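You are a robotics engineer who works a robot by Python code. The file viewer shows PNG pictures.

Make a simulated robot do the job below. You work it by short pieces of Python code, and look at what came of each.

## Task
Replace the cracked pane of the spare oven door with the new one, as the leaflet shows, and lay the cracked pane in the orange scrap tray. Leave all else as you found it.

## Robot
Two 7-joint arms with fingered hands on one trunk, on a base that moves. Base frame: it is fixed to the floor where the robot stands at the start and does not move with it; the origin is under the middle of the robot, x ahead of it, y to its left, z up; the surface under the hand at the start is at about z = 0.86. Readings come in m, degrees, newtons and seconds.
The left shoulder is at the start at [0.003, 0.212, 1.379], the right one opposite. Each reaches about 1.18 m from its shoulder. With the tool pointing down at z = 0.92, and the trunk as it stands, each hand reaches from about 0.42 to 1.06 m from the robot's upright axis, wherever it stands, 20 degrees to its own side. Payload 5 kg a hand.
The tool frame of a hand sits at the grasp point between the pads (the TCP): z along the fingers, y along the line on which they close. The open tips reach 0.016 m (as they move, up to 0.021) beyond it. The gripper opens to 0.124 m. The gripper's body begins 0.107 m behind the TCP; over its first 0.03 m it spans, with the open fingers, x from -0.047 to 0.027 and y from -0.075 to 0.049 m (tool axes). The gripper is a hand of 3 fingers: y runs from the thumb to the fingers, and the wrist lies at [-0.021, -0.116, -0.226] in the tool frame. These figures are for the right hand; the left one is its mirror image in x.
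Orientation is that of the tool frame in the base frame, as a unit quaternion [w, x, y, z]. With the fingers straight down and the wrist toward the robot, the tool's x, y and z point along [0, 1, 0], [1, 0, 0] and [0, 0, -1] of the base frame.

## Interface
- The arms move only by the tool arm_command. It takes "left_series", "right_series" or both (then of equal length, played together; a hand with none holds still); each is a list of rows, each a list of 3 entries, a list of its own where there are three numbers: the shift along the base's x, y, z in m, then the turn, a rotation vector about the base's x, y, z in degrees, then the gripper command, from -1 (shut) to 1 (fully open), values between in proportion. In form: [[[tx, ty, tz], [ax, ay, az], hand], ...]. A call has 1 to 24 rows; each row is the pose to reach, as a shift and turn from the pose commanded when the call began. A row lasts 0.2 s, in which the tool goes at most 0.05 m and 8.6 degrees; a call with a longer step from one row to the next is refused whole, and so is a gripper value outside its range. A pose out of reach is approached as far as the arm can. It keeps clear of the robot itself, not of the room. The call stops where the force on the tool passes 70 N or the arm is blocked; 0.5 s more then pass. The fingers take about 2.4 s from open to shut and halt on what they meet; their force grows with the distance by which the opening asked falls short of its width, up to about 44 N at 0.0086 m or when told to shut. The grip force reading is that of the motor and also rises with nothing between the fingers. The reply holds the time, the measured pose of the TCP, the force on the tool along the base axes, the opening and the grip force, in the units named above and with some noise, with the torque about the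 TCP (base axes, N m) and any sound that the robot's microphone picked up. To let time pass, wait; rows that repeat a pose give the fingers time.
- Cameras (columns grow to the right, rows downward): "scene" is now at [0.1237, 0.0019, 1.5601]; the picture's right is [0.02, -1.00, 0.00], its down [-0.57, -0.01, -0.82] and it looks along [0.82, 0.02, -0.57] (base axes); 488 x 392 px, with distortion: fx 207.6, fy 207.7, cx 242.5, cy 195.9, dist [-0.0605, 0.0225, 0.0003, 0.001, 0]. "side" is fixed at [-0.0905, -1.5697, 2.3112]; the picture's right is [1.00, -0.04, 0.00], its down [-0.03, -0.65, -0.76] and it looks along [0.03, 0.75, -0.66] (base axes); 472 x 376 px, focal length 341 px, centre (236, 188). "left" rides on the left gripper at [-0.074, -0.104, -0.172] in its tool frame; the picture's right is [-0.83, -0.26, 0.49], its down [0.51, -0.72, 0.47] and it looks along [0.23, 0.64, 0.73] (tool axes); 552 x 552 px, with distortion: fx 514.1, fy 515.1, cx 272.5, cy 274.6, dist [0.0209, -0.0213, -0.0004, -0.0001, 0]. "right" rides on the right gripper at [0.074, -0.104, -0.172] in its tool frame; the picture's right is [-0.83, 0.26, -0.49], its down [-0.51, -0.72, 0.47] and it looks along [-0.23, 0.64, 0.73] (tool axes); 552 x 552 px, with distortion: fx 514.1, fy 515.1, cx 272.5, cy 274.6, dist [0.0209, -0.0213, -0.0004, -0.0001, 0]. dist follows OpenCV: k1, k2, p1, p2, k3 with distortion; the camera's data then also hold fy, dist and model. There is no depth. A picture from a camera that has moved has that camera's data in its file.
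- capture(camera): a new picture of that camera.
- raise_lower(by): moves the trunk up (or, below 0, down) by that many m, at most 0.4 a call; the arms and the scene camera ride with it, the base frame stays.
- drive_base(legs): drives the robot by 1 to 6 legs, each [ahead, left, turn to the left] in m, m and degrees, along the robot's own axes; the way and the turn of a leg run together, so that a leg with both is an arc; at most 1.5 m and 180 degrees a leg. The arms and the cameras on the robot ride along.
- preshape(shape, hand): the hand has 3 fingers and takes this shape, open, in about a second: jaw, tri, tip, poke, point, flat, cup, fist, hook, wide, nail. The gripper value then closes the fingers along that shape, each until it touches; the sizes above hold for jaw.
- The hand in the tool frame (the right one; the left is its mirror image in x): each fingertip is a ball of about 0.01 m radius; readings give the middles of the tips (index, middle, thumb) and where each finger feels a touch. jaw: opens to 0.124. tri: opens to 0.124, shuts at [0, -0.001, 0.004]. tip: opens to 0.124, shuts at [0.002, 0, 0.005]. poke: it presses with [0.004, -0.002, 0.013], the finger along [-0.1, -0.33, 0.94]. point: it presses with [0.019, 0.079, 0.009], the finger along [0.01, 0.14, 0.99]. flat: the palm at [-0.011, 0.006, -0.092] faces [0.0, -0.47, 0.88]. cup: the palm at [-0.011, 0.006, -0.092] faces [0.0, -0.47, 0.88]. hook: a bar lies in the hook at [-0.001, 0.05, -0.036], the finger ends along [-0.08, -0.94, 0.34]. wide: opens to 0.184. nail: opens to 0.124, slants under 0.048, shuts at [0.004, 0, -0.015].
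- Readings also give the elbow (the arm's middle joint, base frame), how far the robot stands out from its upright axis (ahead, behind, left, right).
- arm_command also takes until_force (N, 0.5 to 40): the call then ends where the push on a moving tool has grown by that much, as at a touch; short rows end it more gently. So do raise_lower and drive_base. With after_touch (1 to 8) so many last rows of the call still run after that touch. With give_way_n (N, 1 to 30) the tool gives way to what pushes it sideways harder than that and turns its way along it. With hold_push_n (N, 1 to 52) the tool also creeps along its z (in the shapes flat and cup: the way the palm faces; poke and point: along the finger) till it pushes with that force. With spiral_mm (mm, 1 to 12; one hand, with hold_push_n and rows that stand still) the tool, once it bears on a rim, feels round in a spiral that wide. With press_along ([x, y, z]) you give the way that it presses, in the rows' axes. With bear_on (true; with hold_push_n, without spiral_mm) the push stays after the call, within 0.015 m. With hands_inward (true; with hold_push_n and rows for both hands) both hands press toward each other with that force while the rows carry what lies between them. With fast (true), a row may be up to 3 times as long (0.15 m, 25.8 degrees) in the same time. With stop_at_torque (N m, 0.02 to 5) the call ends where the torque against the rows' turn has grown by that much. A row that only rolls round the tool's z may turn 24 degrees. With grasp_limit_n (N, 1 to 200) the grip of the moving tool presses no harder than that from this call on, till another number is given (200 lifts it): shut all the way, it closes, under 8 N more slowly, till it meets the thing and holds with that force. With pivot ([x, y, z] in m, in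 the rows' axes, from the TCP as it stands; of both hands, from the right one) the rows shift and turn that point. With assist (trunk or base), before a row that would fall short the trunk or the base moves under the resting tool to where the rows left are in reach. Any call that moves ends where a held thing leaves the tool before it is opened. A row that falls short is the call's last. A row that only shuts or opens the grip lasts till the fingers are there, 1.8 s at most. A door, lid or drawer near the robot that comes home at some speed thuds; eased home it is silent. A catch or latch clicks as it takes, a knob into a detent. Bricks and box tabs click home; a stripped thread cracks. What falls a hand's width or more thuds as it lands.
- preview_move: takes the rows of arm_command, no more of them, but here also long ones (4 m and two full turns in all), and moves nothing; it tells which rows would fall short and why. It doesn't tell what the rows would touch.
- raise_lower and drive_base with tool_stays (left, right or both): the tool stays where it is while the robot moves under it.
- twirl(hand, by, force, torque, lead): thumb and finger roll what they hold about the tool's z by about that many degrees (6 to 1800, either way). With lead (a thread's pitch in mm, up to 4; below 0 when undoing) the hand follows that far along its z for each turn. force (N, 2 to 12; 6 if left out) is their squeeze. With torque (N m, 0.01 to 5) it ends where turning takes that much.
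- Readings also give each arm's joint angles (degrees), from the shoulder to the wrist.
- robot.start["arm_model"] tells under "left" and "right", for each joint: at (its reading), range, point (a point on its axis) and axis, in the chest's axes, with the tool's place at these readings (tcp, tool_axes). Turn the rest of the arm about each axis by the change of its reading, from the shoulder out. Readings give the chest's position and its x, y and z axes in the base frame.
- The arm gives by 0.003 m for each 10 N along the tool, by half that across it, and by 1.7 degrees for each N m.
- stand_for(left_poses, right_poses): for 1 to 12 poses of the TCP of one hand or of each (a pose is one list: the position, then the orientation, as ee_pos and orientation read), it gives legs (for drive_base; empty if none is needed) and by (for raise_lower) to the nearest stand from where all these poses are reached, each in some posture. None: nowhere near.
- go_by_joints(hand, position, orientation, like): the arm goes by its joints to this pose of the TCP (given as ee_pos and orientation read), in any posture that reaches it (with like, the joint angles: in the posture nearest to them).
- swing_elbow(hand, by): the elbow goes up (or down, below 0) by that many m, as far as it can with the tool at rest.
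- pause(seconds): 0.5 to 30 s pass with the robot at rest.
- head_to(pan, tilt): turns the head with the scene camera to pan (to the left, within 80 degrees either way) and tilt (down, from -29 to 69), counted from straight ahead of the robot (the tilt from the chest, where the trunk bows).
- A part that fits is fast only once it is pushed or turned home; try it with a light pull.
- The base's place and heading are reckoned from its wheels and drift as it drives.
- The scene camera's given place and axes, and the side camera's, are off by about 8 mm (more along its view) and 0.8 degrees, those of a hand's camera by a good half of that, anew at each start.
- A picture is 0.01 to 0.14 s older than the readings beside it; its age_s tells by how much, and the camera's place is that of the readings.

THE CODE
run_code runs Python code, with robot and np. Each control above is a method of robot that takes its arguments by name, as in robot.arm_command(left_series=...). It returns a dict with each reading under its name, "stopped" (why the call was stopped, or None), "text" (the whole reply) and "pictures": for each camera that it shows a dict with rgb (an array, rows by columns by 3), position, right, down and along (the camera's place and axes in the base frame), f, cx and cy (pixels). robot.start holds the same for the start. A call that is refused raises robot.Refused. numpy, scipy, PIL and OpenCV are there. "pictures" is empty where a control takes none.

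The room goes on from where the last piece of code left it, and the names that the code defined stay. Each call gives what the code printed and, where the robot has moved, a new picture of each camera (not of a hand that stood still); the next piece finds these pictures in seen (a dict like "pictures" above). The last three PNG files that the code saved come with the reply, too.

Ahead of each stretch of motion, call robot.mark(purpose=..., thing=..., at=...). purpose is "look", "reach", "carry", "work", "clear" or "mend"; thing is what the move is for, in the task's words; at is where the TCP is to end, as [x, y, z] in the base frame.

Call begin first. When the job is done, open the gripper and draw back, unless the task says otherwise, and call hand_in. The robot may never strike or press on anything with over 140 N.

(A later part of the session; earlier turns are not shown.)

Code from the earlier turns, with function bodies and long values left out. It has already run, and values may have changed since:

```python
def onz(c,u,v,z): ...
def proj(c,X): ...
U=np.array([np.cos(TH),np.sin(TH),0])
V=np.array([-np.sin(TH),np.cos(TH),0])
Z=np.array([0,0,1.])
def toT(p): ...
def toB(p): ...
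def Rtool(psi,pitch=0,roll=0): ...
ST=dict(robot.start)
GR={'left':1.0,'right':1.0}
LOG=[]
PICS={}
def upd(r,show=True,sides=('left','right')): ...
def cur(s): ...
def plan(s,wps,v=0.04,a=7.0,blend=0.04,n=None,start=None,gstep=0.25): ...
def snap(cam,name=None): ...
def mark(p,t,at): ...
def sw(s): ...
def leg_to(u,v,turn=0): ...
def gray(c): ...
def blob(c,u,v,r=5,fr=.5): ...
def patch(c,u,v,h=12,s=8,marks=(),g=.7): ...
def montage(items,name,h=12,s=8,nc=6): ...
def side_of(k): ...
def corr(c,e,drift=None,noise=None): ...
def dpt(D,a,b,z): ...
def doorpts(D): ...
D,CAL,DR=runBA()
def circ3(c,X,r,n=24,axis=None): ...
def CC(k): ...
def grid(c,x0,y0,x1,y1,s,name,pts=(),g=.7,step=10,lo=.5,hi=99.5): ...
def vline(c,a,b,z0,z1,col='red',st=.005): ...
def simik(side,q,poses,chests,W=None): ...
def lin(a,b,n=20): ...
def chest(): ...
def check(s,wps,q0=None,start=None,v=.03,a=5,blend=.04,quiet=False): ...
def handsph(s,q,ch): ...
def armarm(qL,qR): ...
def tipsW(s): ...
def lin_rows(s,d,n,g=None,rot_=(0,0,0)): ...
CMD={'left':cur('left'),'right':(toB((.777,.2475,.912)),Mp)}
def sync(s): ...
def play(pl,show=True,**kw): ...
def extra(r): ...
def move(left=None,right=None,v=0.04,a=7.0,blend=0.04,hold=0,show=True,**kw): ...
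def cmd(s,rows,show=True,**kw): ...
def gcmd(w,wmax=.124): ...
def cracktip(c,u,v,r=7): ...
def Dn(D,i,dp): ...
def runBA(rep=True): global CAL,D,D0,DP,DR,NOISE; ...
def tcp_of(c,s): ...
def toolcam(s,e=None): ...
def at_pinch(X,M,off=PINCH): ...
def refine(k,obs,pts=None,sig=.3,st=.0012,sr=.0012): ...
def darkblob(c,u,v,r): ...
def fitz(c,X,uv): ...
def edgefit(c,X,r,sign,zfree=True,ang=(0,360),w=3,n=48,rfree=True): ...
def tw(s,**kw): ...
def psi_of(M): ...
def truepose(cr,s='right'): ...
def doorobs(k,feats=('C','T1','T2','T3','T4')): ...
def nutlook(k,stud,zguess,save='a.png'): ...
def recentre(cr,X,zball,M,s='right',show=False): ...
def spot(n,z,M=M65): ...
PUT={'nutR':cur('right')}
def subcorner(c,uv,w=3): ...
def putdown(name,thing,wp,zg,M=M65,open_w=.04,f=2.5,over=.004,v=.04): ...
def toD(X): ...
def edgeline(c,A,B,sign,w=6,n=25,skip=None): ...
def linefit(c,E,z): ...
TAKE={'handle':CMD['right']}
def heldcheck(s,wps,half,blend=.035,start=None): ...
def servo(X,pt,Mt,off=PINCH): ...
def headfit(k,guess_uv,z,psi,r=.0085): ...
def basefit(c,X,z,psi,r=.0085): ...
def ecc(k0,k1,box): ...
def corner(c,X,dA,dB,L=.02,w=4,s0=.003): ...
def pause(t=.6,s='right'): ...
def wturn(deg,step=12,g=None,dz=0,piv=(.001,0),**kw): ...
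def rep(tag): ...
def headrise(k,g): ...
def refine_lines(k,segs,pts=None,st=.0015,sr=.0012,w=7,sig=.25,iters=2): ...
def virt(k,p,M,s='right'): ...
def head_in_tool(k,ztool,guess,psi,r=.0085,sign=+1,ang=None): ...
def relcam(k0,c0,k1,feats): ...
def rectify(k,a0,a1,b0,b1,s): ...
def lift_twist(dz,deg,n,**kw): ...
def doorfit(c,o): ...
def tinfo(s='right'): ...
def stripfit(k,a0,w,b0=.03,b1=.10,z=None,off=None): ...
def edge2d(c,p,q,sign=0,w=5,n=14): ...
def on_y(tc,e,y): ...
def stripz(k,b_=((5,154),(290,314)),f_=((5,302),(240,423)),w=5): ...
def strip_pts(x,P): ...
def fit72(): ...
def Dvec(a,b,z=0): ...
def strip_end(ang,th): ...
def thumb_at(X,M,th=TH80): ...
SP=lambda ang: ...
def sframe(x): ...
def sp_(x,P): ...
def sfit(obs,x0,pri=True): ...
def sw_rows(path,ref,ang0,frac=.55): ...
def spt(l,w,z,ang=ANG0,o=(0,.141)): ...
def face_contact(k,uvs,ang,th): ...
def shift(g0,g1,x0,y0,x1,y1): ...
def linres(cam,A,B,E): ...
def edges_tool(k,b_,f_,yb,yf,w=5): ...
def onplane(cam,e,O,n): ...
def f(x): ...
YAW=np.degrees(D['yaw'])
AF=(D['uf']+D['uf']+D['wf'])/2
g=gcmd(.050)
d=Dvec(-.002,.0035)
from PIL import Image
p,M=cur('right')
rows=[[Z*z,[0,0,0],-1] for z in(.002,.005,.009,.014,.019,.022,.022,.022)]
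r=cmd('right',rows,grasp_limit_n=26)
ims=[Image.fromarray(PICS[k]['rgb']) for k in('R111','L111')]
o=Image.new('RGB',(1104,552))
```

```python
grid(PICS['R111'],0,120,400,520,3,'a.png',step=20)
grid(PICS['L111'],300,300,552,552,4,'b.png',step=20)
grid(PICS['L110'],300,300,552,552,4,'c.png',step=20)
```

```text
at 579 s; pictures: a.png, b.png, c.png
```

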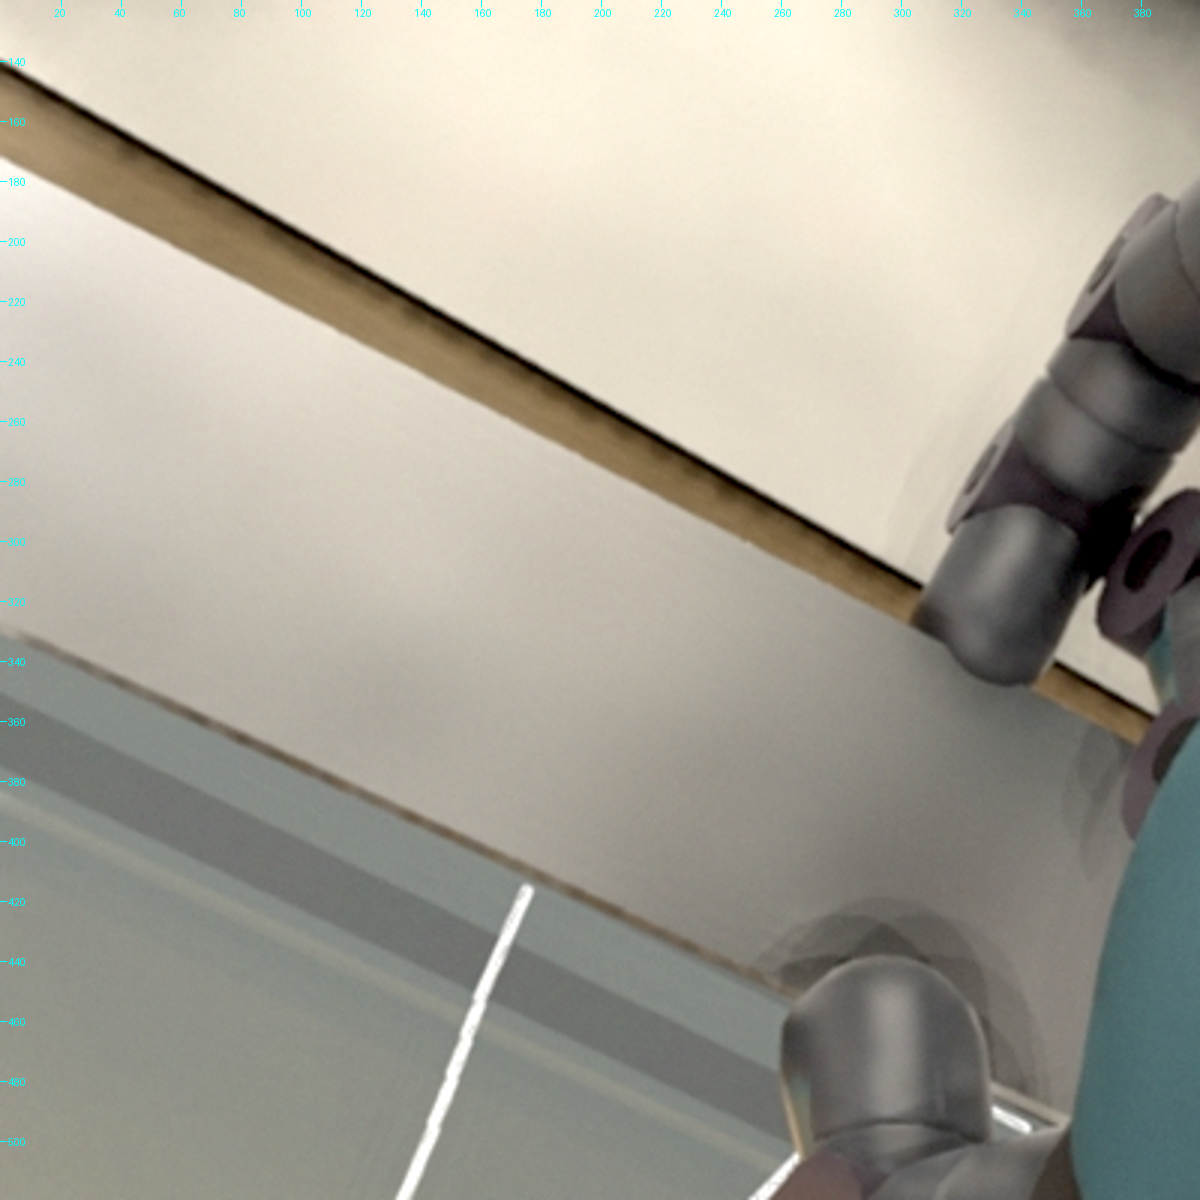

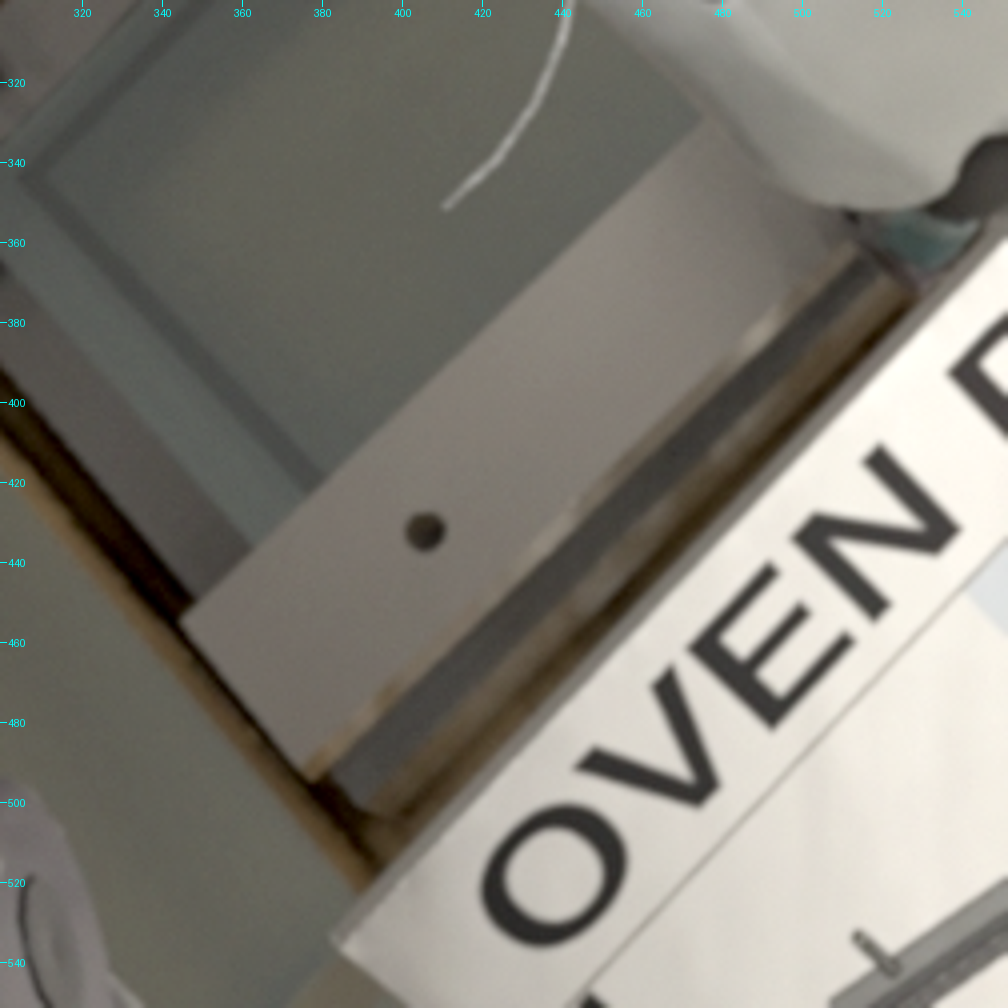

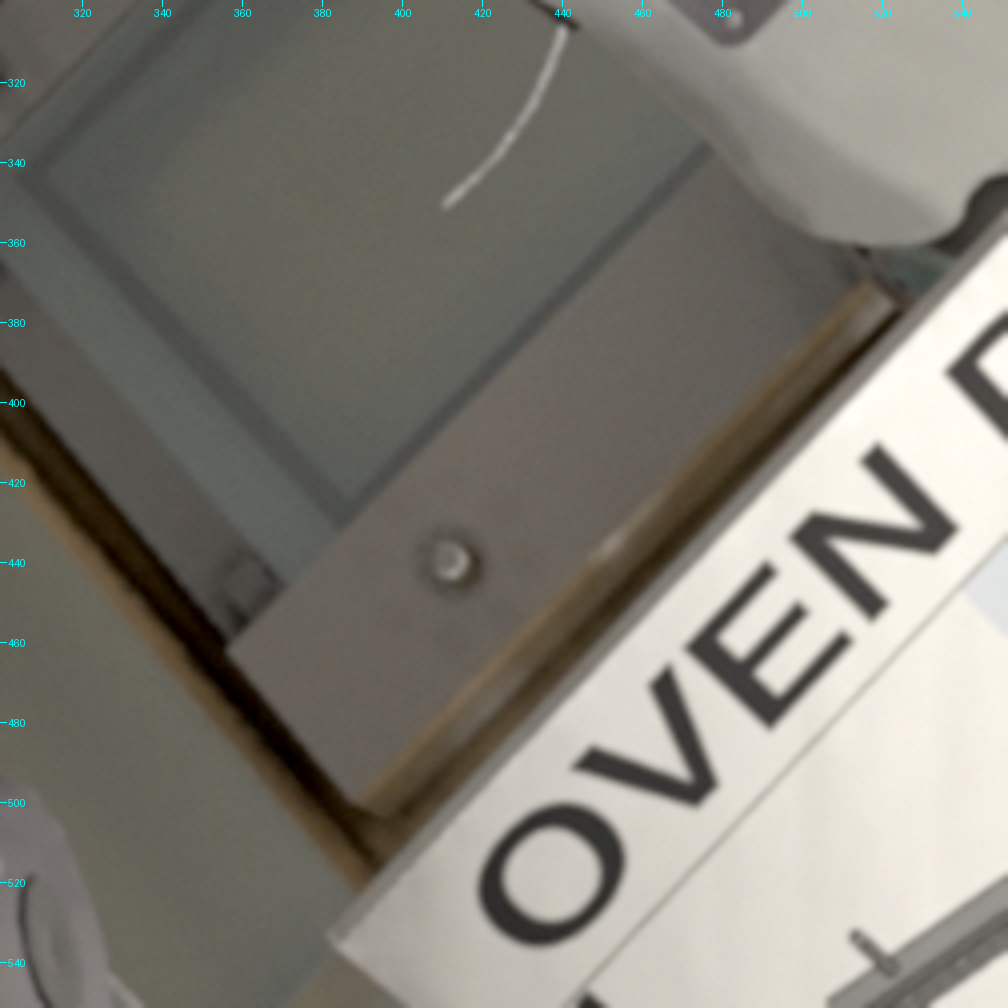

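```python
tc=toolcam('right')
def e_tool(k,seg,y,sg,w=4):
    E=edge2d(PICS[k],*seg,sign=sg,w=w);X=np.array([on_y(tc,e,y) for e in E]);co=np.polyfit(X[:,0],X[:,2],1)
    return (np.polyval(co,.002)*1000).round(1),np.degrees(co[0]).round(2),(np.std(X[:,2]-np.polyval(co,X[:,0]))*1000).round(2),X[[0,-1],0].round(3)
print('R110 finger',e_tool('R110',((10,151),(290,315)),.0213,-1,6),'thumb',e_tool('R110',((20,315),(250,437)),-.0237,0,6))
print('R111 finger',e_tool('R111',((10,177),(290,322)),.0213,-1),'thumb',e_tool('R111',((20,337),(250,445)),-.0226,1,2))
# left camera: hole
for k,uv in(('L110',(412,440)),('L111',(405.7,432.2))):
    c=CC(k);print(k,[toT(onz(c,*uv,z)).round(4) for z in(.8923,.90,.91,.92)])
```

```text
R110 finger (np.float64(-17.2), np.float64(-0.56), np.float64(0.03), array([0.131, 0.021])) thumb (np.float64(-5.2), np.float64(-5.99), np.float64(1.53), array([0.1  , 0.018]))
R111 finger (np.float64(-15.2), np.float64(4.44), np.float64(0.07), array([0.13 , 0.019])) thumb (np.float64(-0.8), np.float64(3.99), np.float64(0.09), array([0.098, 0.014]))
L110 [array([0.782 , 0.3908, 0.8923]), array([0.7792, 0.3905, 0.9   ]), array([0.7756, 0.3902, 0.91  ]), array([0.7719, 0.3898, 0.92  ])]
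L111 [array([0.7915, 0.3898, 0.8923]), array([0.7885, 0.3896, 0.9   ]), array([0.7847, 0.3892, 0.91  ]), array([0.7809, 0.3889, 0.92  ])]
at 579 s; pictures: none, as the robot has not moved
```

```python
p,M=cur('right');mark('mend','front strip',p-U*.0055-Z*.009)
rows=[[-U*.0055*f-Z*z,Z*2.2*f,-1] for f,z in((.3,0),(.7,0),(1,.001),(1,.004),(1,.007),(1,.009),(1,.009),(1,.009))]
r=cmd('right',rows)
tinfo('right')
snap('right','R112');snap('left','L112')
grid(PICS['R112'],0,120,400,520,2,'a.png',step=20)
grid(PICS['L112'],300,300,552,552,4,'b.png',step=20)
```

```text
t 581.0 stopped: None {}
  right T [0.7735 0.255  0.8897] F [1.3 2.  4. ] w 0.0343 gf 25.9 q [74.9, 20.8, -88.2, 78.5, 102.2, -86.8, -103.3] elb [ 0.765 -0.147  1.214]
  extra {'left_mean force': [0.04, 0.15, 0.08], 'right_mean force': [0.25, 1.21, 3.5], 'right_touch': [[0.0034, 0.0201, -0.0141], None, [-0.0016, -0.0242, -0.0047]]}
  tips [[3.2, 26.2, -15.3], [-12.8, -3.3, -71.3], [2.5, -30.4, -15.5]] touch rel [[0.2, -6.1, 1.2], None, [-4.1, 6.2, 10.8]] torque [-0.03 -0.09 -0.09]
at 581 s; pictures: scene, right, side, a.png, b.png
```

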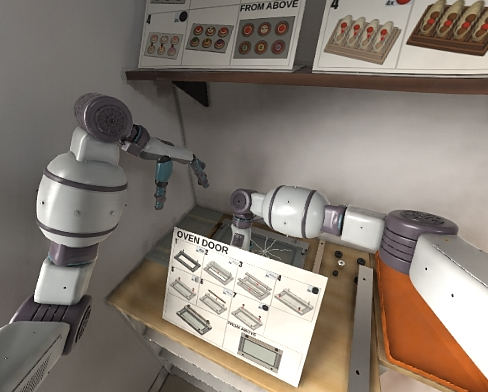

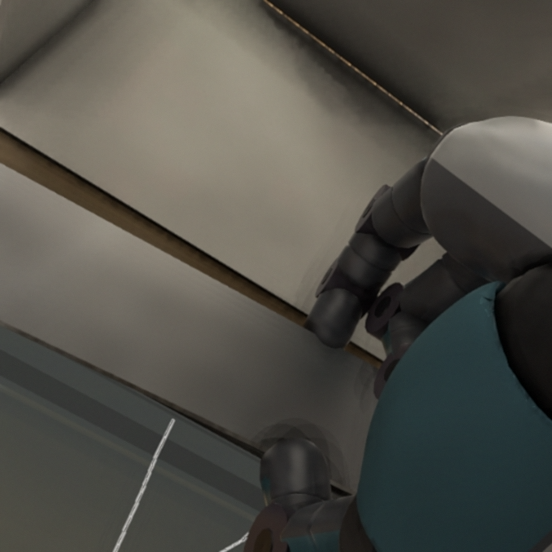

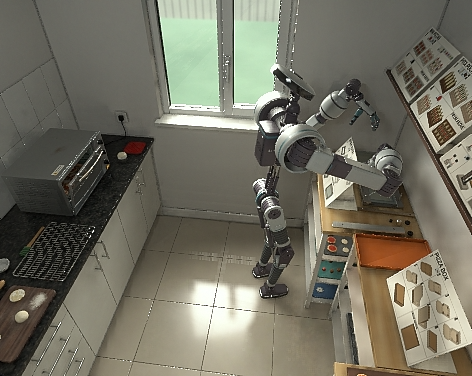

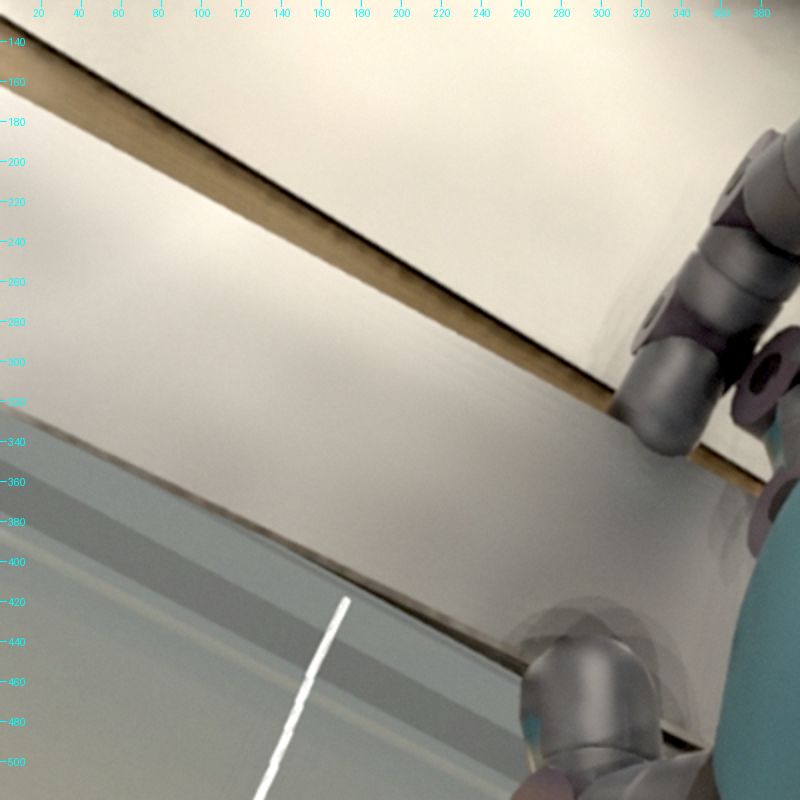

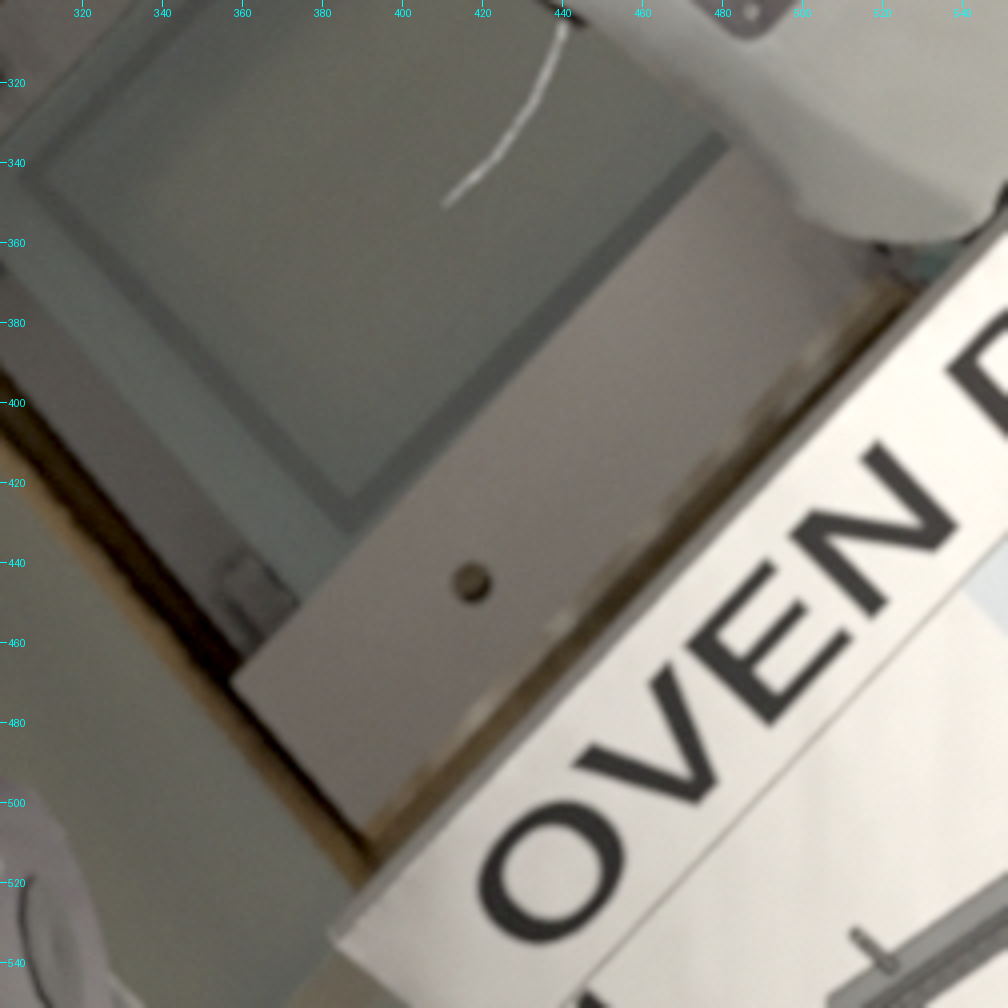

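```python
c=CC('L112');print([toT(onz(c,417.3,445,z)).round(4) for z in(.90,.907,.912)])
c=CC('L110');print('pin',toT(onz(c,412,439.7,.90)).round(4),'model',toT(dpt(D,-.2025,.14,.9)).round(4))
print('R112 finger',e_tool('R112',((10,167),(290,319)),.0198,-1),'thumb',e_tool('R112',((20,329),(250,445)),-.0237,1,2))
```

```text
[array([0.7724, 0.3905, 0.9   ]), array([0.7699, 0.3902, 0.907 ]), array([0.7682, 0.39  , 0.912 ])]
pin [0.7794 0.3904 0.9   ] model [0.7789 0.39   0.9   ]
R112 finger (np.float64(-17.5), np.float64(2.48), np.float64(0.04), array([0.13 , 0.021])) thumb (np.float64(-0.8), np.float64(-0.69), np.float64(0.86), array([0.099, 0.015]))
at 581 s; pictures: none, as the robot has not moved
```

```python
p,M=cur('right');mark('mend','front strip',p+Z*.025)
g=gcmd(.046)
r=cmd('right',[[[0,0,0],[0,0,0],g]]*2,show=False);tinfo('right');snap('left','L113a')
yawS=YAW+1.95
MJ=Rtool(180+yawS,0,2.56)
print('x axis T',toT(MJ[:,0]))
pl=cur('right')[0]
tgt=dpt(D,AF-.0052,.012,.918)
r=move(right=[(pl+Z*.016,M,g),(tgt,MJ,g)],v=.02,blend=.008)
r=robot.preshape(shape='jaw',hand='right');upd(r,True,('right',));GR['right']=1.0
snap('right','R113');snap('left','L113')
grid(PICS['L113'],300,300,552,552,4,'b.png',step=20)
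```

```text
tips [[2.9, 32.5, -13.7], [-13.2, -4.1, -57.1], [3.4, -34.9, -16.0]] touch rel None torque [-0.01 -0.    0.  ]
x axis T [ 0.0135 -0.9989  0.0447]
t 585.9 stopped: None {}
  right T [0.7764 0.265  0.9173] F [-0.7 -0.3  0.5] w 0.0457 gf 0.2 q [75.7, 17.9, -86.2, 72.8, 107.3, -93.1, -103.8] elb [ 0.765 -0.122  1.22 ]
t 586.8 stopped: None {}
  right T [0.7763 0.2649 0.9172] F [-0.  -0.3  0.4] w 0.1124 gf 0.0 q [75.7, 18.0, -86.2, 72.9, 107.3, -93.1, -103.8] elb [ 0.765 -0.122  1.22 ]
at 587 s; pictures: scene, right, left, side, b.png
```

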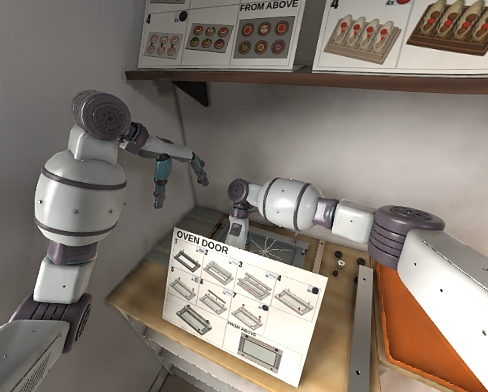

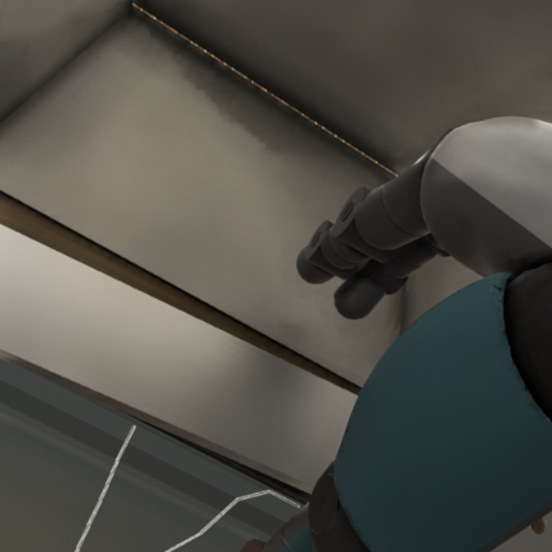

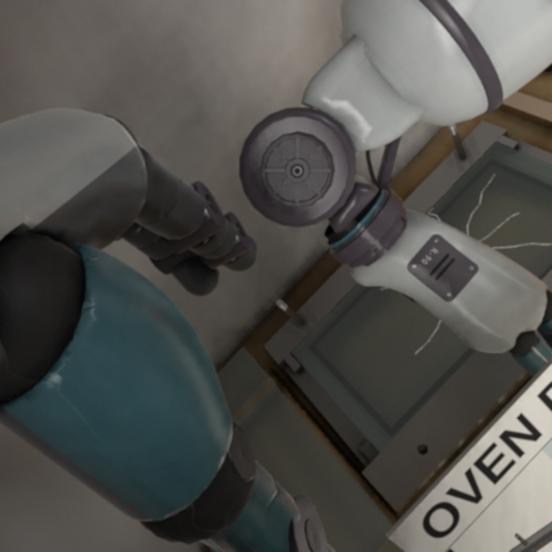

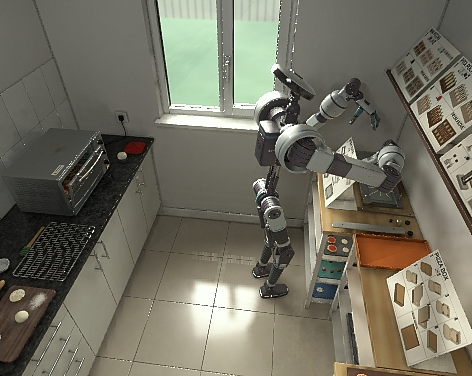

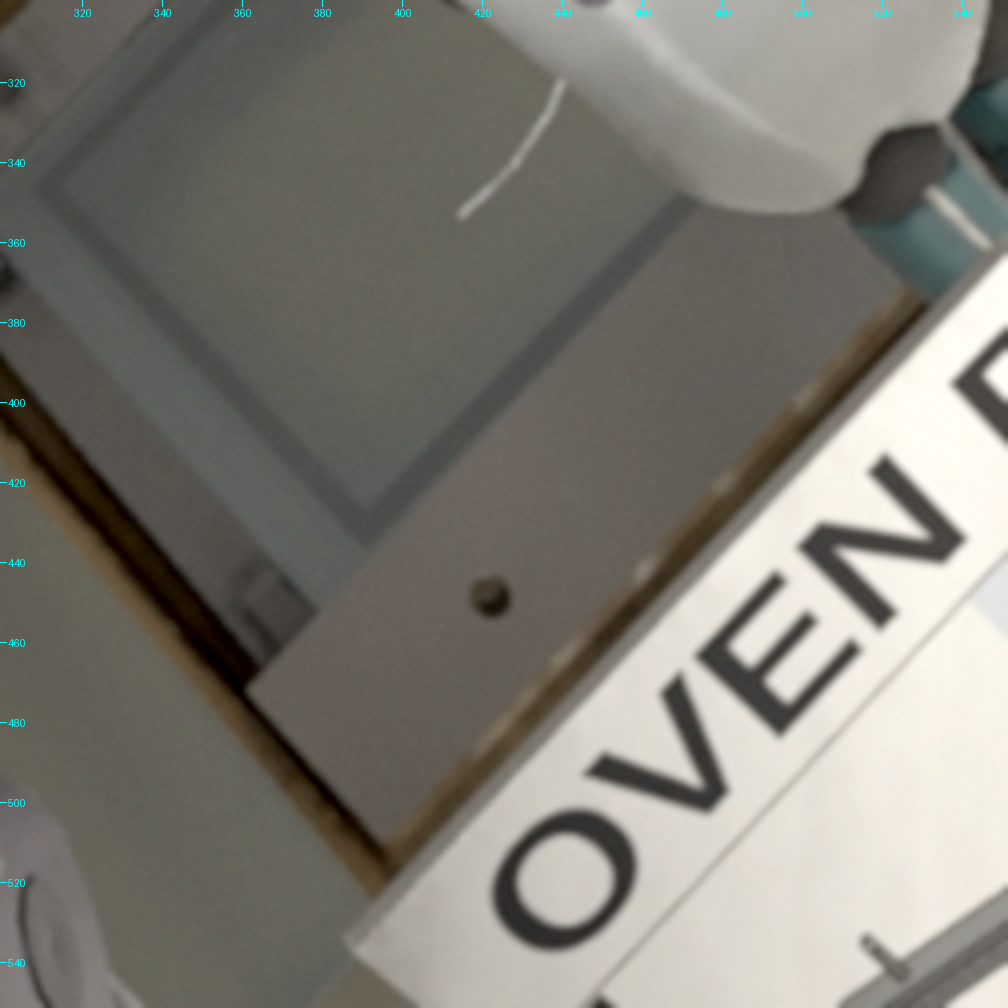

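```python
for k in('R102','R103','Rput_rear'):
    s=PICS[k]['st'];print(k,np.array(s['right_fingertips'])*1000,s.get('right_touch'),s['right_grip_width'])
c=CC('R113')
pinR=dpt(D,-.2025,-.14,0)
def fs(a,b,top=True):
    "point of the propped front strip: a across from hole line (+ inward), b along"
    ang=np.radians(1.95);e=Dvec(-np.sin(ang),np.cos(ang));n=Dvec(np.cos(ang),np.sin(ang))
    return pinR+e*(b+.14)+n*a+Z*(.885+.015*(b+.195)/.335+(.0072 if top else 0))
pts=[tuple(proj(c,fs(a,b))[0]) for a in(-.019,.026) for b in np.linspace(-.16,.03,12)]
grid(PICS['R113'],0,150,420,552,3,'a.png',pts=pts,step=20)
for a,sg in((-.019,-1),(.026,0)):
    E=edgeline(c,fs(a,-.12),fs(a,-.04 if a>0 else -.0),sg,w=7,n=8)
    print(a,[ (np.round((onz(c,*e,fs(a,toD(D,onz(c,*e,.9))[1])[2])-pinR)@Dvec(np.cos(np.radians(1.95)),np.sin(np.radians(1.95)))*1000,1)) for e in E])
```

```text
R102 [[  9.1  30.2   5.3]
 [-15.4  30.7   3.6]
 [  0.7 -28.8   2.8]] [[0.0092, 0.0239, 0.0047], [-0.0166, 0.024, 0.0038], [-0.0007, -0.0212, 0.0029]] 0.0411
R103 [[  9.1  30.2   5.3]
 [-15.4  30.7   3.6]
 [  0.9 -29.1   2.7]] [[0.0086, 0.0236, 0.0052], [-0.0158, 0.0239, 0.0045], [0.0014, -0.0214, 0.003]] 0.0409
Rput_rear [[  7.9  30.3   5.2]
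 [-15.4  31.1   3.7]
 [  0.7 -29.3   3.1]] [[0.0088, 0.0241, 0.0051], [-0.0152, 0.0241, 0.004], [0.0008, -0.0211, 0.003]] 0.0405
Traceback (most recent call last):
  File "code172", line 13, in <module>
    print(a,[ (np.round((onz(c,*e,fs(a,toD(D,onz(c,*e,.9))[1])[2])-pinR)@Dvec(np.cos(np.radians(1.95)),np.sin(np.radians(1.95)))*1000,1)) for e in E])
                                       ~~~^^^^^^^^^^^^^^^^
TypeError: toD() takes 1 positional argument but 2 were given
at 587 s; pictures: a.png
```

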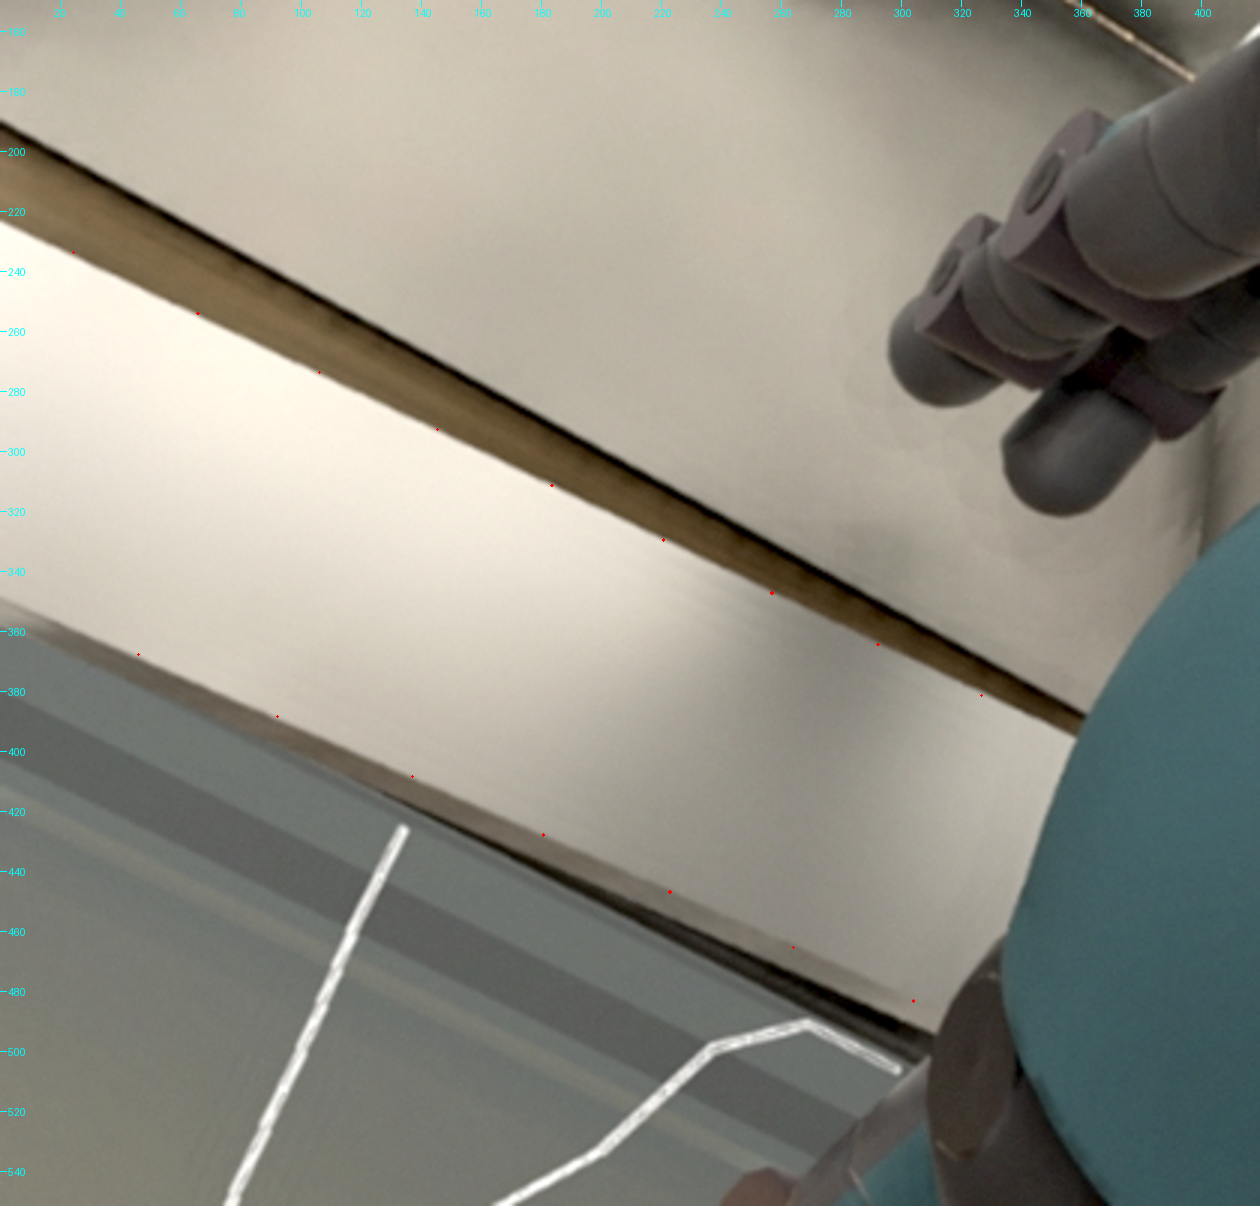

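```python
MJ=Rtool(180+YAW+1.95,-2,0)
mid=fs(.0035,.012);tg=mid-MJ@np.array([-.002,.0014,0]);tg[2]=.9045
mark('reach','front strip',tg-Z*.004)
g=gcmd(.064)
check('right',[(tg,MJ,g)])
r=move(right=[(tg+Z*.008,MJ,g),(tg,MJ,g)],v=.02,blend=.005,show=False)
r=cmd('right',[[[0,0,0],[0,0,0],g]]*8,hold_push_n=3)
tinfo('right');print([toT(t).round(4) for t in tipsW('right')],'mid face',mid[2]-.0036,toT(tg))
snap('right','R114')
```

```text
check right {'leaf': (0.073, 'fore'), 'rear': (0.075, 'wrist'), 'left': (0.285, 'wrist'), 'shelf': (0.2, 'upper')} margin [94.0, 41.0, 61.0, 70.0, 56.0, 22.0, 65.0] swivel 80 q [74.0, 19.0, -85.0, 72.0, 108.0, -92.0, -107.0]
t 590.5 stopped: None {}
  right T [0.776  0.2615 0.9016] F [-0.6  0.2  2.7] w 0.0645 gf 0.0 q [74.2, 18.6, -85.9, 71.7, 108.4, -91.8, -107.3] elb [ 0.763 -0.128  1.207]
  extra {'left_mean force': [0.23, -0.11, -0.06], 'right_mean force': [0.0, -0.07, 2.28], 'right_touch': [None, None, [0.0053, -0.0494, 0.0157]]}
  tips [[7.4, 40.9, 4.5], [-15.5, 41.4, 4.8], [-0.6, -43.2, 3.9]] touch rel [None, None, [5.9, -6.2, 11.8]] torque [-0.01 -0.12 -0.04]
[array([0.735 , 0.2536, 0.8986]), array([0.7343, 0.2765, 0.8982]), array([0.819 , 0.2626, 0.8962])] mid face 0.8978686567164178 [0.776  0.2601 0.9045]
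at 591 s; pictures: scene, right, side
```

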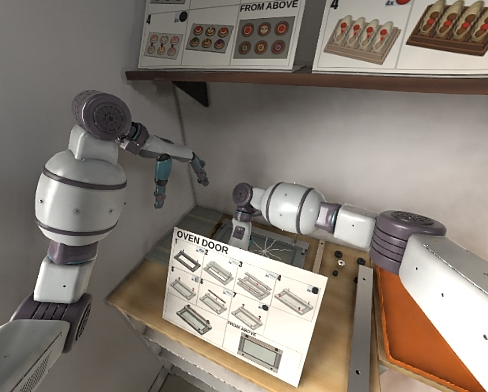

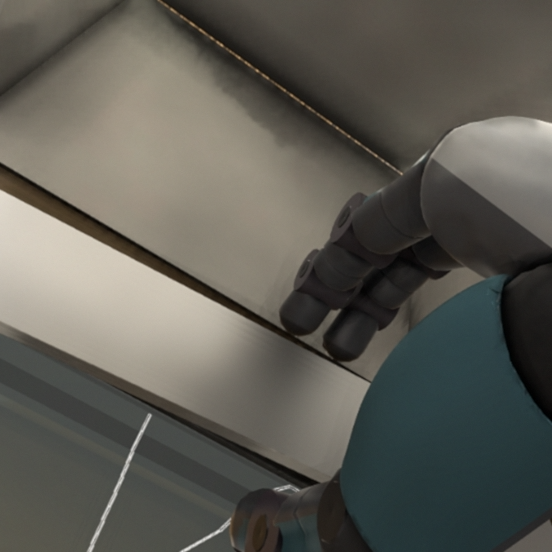

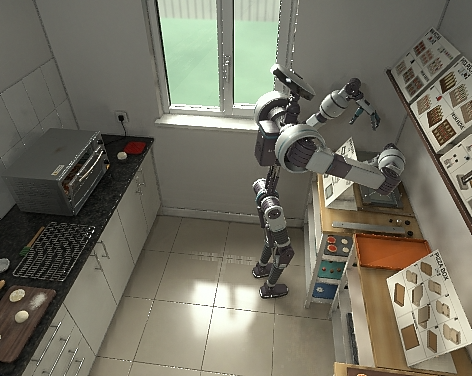

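```python
r=cmd('right',[[[0,0,0],[0,0,0],-1]]*2,hold_push_n=2,grasp_limit_n=20)
tinfo('right');print([toT(t).round(4) for t in tipsW('right')])
snap('right','R115');snap('left','L115')
ims=[Image.fromarray(PICS[k]['rgb']) for k in('R115','R102')]
o=Image.new('RGB',(1104,552));o.paste(ims[0],(0,0));o.paste(ims[1],(552,0));o.save('a.png')
```

```text
t 592.5 stopped: None {}
  right T [0.7746 0.2621 0.9006] F [0.2 0.1 2.5] w 0.037 gf 19.6 q [74.2, 18.6, -85.8, 71.8, 108.4, -91.9, -107.3] elb [ 0.761 -0.129  1.208]
  extra {'left_mean force': [-0.09, -0.1, -0.14], 'right_mean force': [0.16, -0.14, 1.36], 'right_touch': [[0.0088, 0.0199, 0.005], [-0.0156, 0.02, 0.0058], [0.001, -0.0255, 0.0044]]}
  tips [[8.8, 27.3, 5.5], [-15.7, 26.3, 5.0], [-0.5, -32.0, 4.3]] touch rel [[0.0, -7.4, -0.5], [0.1, -6.3, 0.8], [1.5, 6.5, 0.1]] torque [-0.01 -0.09  0.04]
[array([0.7472, 0.2529, 0.8961]), array([0.7479, 0.2774, 0.8966]), array([0.8064, 0.263 , 0.8951])]
at 593 s; pictures: scene, right, side, a.png
```

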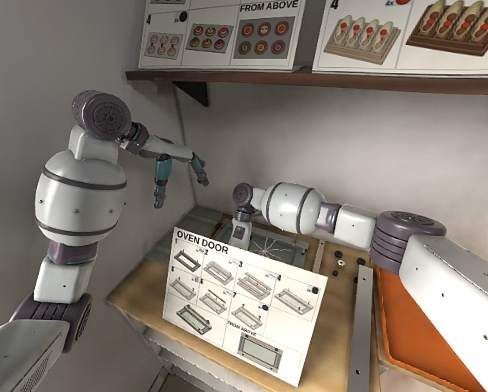

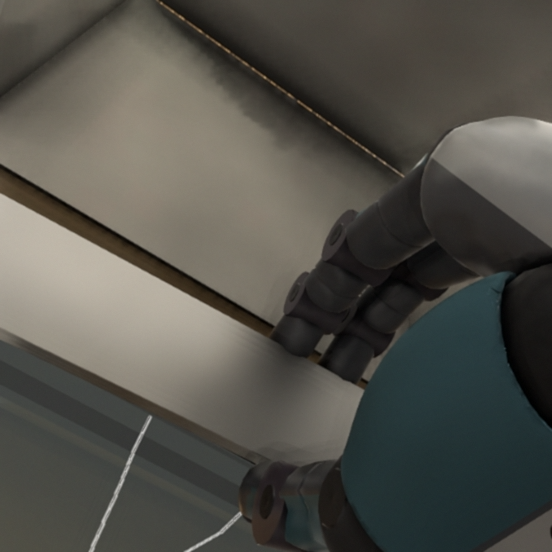

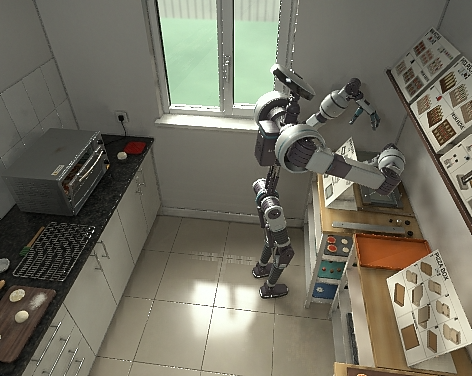

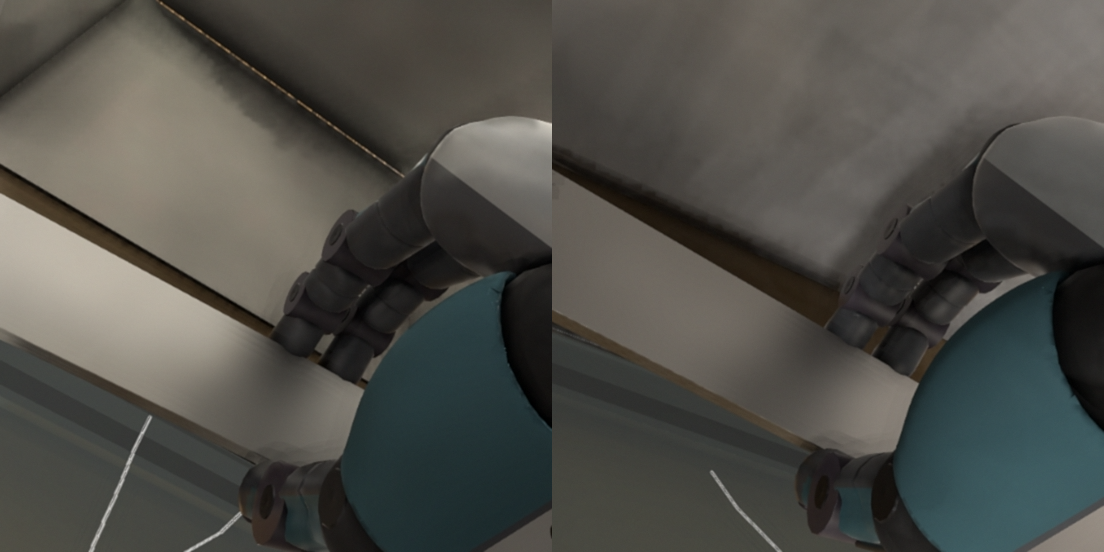

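```python
p,M=cur('right');mark('carry','front strip',p+Z*.028)
rows=[[Z*z,[0,0,0],-1] for z in(.002,.005,.009,.014,.02,.025,.028,.028,.028)]
r=cmd('right',rows)
tinfo('right')
snap('right','R116');snap('left','L116')
ims=[Image.fromarray(PICS[k]['rgb']) for k in('R116','L116')]
o=Image.new('RGB',(1104,552));o.paste(ims[0],(0,0));o.paste(ims[1],(552,0));o.save('a.png')
for k in('R115','R116'): print(k,'finger',e_tool(k,((10,199),(255,330)),.020,-1,7),'thumb',e_tool(k,((20,339),(225,444)),-.025,1,5))
```

```text
t 594.4 stopped: None {}
  right T [0.7765 0.2623 0.928 ] F [-0.2  0.3 -0.7] w 0.0368 gf 19.8 q [75.3, 19.2, -84.5, 73.5, 109.2, -93.4, -105.5] elb [ 0.766 -0.132  1.216]
  extra {'left_mean force': [-0.6, -0.23, -0.22], 'right_mean force': [0.17, -0.12, -0.64], 'right_touch': [[0.008, 0.0195, 0.0047], [-0.0165, 0.0198, 0.0052], [0.0002, -0.0254, 0.0046]]}
  tips [[8.7, 26.5, 4.6], [-15.7, 26.3, 5.0], [-0.5, -32.0, 4.3]] touch rel [[-0.7, -7.0, 0.1], [-0.8, -6.5, 0.2], [0.7, 6.6, 0.3]] torque [ 0.04 -0.    0.  ]
R115 finger (np.float64(0.3), np.float64(1.66), np.float64(0.04), array([0.128, 0.027])) thumb (np.float64(-0.0), np.float64(0.56), np.float64(0.18), array([0.098, 0.023]))
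R116 finger (np.float64(2.4), np.float64(0.38), np.float64(1.03), array([0.128, 0.026])) thumb (np.float64(10.5), np.float64(-7.17), np.float64(2.29), array([0.098, 0.021]))
at 594 s; pictures: scene, right, side, a.png
```

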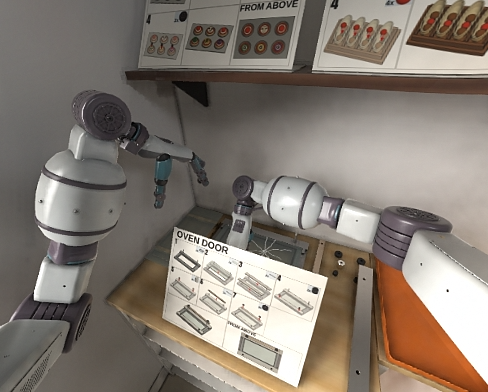

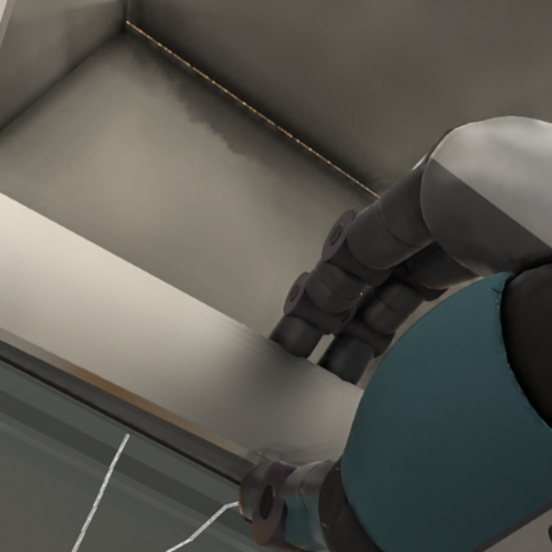

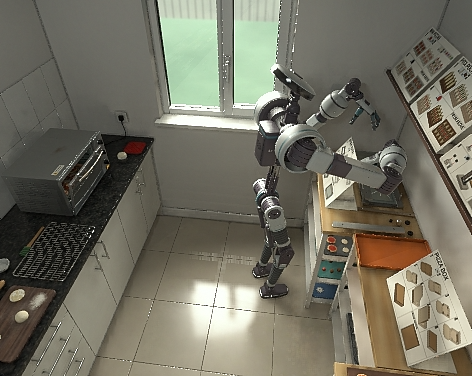

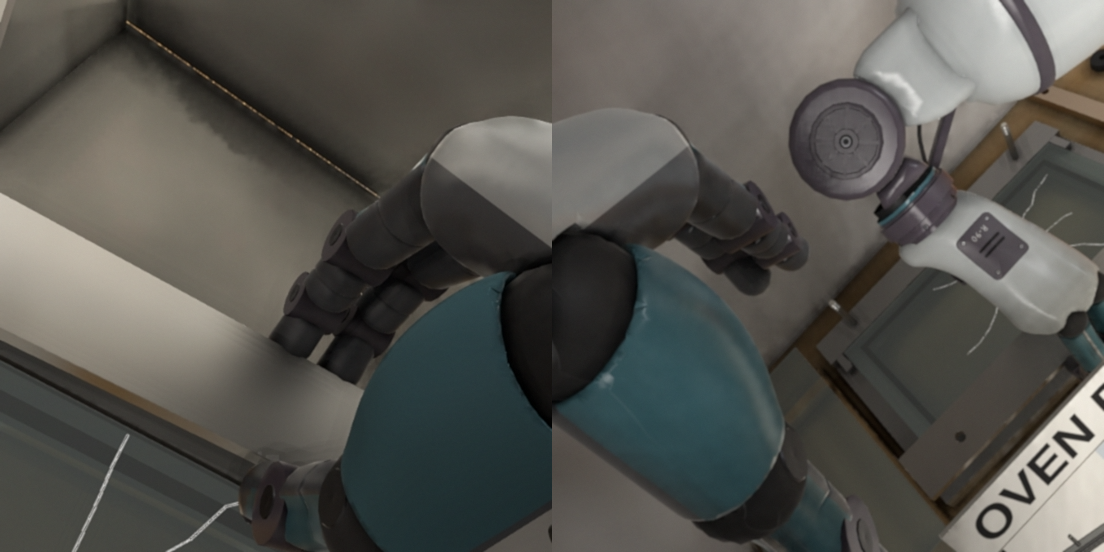

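```python
def strip_clear(wps,x0,x1,yc=-.003,blend=.04,start=None):
    pl=plan('right',wps,.01,1.5,blend,start=start or CMD['right'])
    X=np.array([toT(p+M@np.array([x,yc+y,.007])) for p,M,_ in pl for x in np.linspace(x0,x1,27) for y in(-.0225,.0225)])
    du=np.maximum(0,X[:,0]-.715);dv=np.maximum(0,np.maximum(-X[:,1],X[:,1]-.43))
    st=[np.hypot(*(X[:,:2]-toT(dpt(D,0,b,0))[:2]).T)[X[:,2]<.95].min(initial=9) for b in(-.14,.14)]
    print('strip: leaflet %.3f studs %s max u %.3f min z %.3f'%(np.hypot(du,dv).min(),np.round(st,3),X[:,0].max(),X[:,2].min()))
psiL=87.45
far=toB([.939,-.0767,0]);dn=-(np.cos(np.radians(psiL-90))*U+np.sin(np.radians(psiL-90))*V)
MP=Rtool(psiL,-2,-1.9)
gp=far+dn*(.183-.014);gp=gp-MP@np.array([-.002,-.003,0]);gp[2]=.8818
print(toT(gp))
wp=[(toB([.785,.09,.935]),Rtool(176,-2,1),-1),(toB([.785,-.025,.935]),Rtool(148,-2,1),-1),(toB([.775,-.062,.93]),Rtool(110,-2,0),-1),(gp+Z*.03,MP,-1),(gp+Z*.008,MP,-1)]
strip_clear(wp,-.185,.205,blend=.025);check('right',wp,blend=.025)
```

```text
[ 0.7683 -0.0661  0.8818]
strip: leaflet 0.036 studs [0.054 0.173] max u 0.959 min z 0.875
check right {'leaf': (0.082, 'fore'), 'rear': (0.064, 'wrist'), 'left': (0.311, 'wrist'), 'shelf': (0.188, 'fore')} margin [95.0, 44.0, 63.0, 24.0, 52.0, 22.0, 67.0] swivel 101 q [59.0, 76.0, -84.0, 119.0, 86.0, -32.0, -32.0]
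at 594 s; pictures: none, as the robot has not moved
```

```python
mark('carry','front strip',gp)
r=move(right=wp,v=.025,a=5,blend=.025)
tinfo('right');snap('right','R117')
if not r['stopped']:
    r=cmd('right',lin_rows('right',-Z*.013,6),until_force=2.5);tinfo('right')
PUT['front']=cur('right');snap('right','Rput_front');snap('scene','S117')
Image.fromarray(PICS['S117']['rgb'][200:392,260:488]).resize((228*4,192*4),Image.BICUBIC).save('a.png')
```

```text
t 600.9 stopped: None {}
  right T [ 0.7674 -0.0675  0.8901] F [-0.   0.1 -0.9] w 0.0369 gf 19.9 q [59.8, 76.2, -85.4, 118.8, 86.0, -30.8, -32.4] elb [ 0.6   -0.556  1.293]
  extra {'right_touch': [[0.0074, 0.0199, 0.0044], [-0.015, 0.0201, 0.005], [0.0015, -0.0248, 0.0036]]}
  tips [[7.7, 27.0, 5.1], [-14.6, 26.9, 5.0], [0.3, -32.9, 3.6]] touch rel [[-0.3, -7.1, -0.7], [-0.4, -6.8, 0.0], [1.2, 8.1, 0.0]] torque [-0.02 -0.01  0.02]
t 602.5 stopped: stopped in row 6 (right hand): the force on the tool changed by as much as was asked; the commanded pose now lies on the row's line, as far along as the tool got {}
  right T [ 0.769  -0.0669  0.8827] F [-0.2  0.8 -0.6] w 0.0372 gf 19.4 q [59.2, 75.7, -85.3, 118.0, 86.0, -30.4, -33.0] elb [ 0.603 -0.555  1.294]
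  extra {'right_touch': [[0.0072, 0.0203, 0.0053], [-0.0146, 0.0199, 0.0054], [-0.0003, -0.0256, 0.0044]]}
  tips [[7.7, 27.0, 5.1], [-14.6, 26.9, 5.0], [0.2, -32.5, 3.2]] touch rel [[-0.5, -6.7, 0.2], [0.0, -7.0, 0.4], [-0.5, 6.9, 1.2]] torque [ 0.    0.   -0.01]
at 602 s; pictures: scene, right, side, a.png
```

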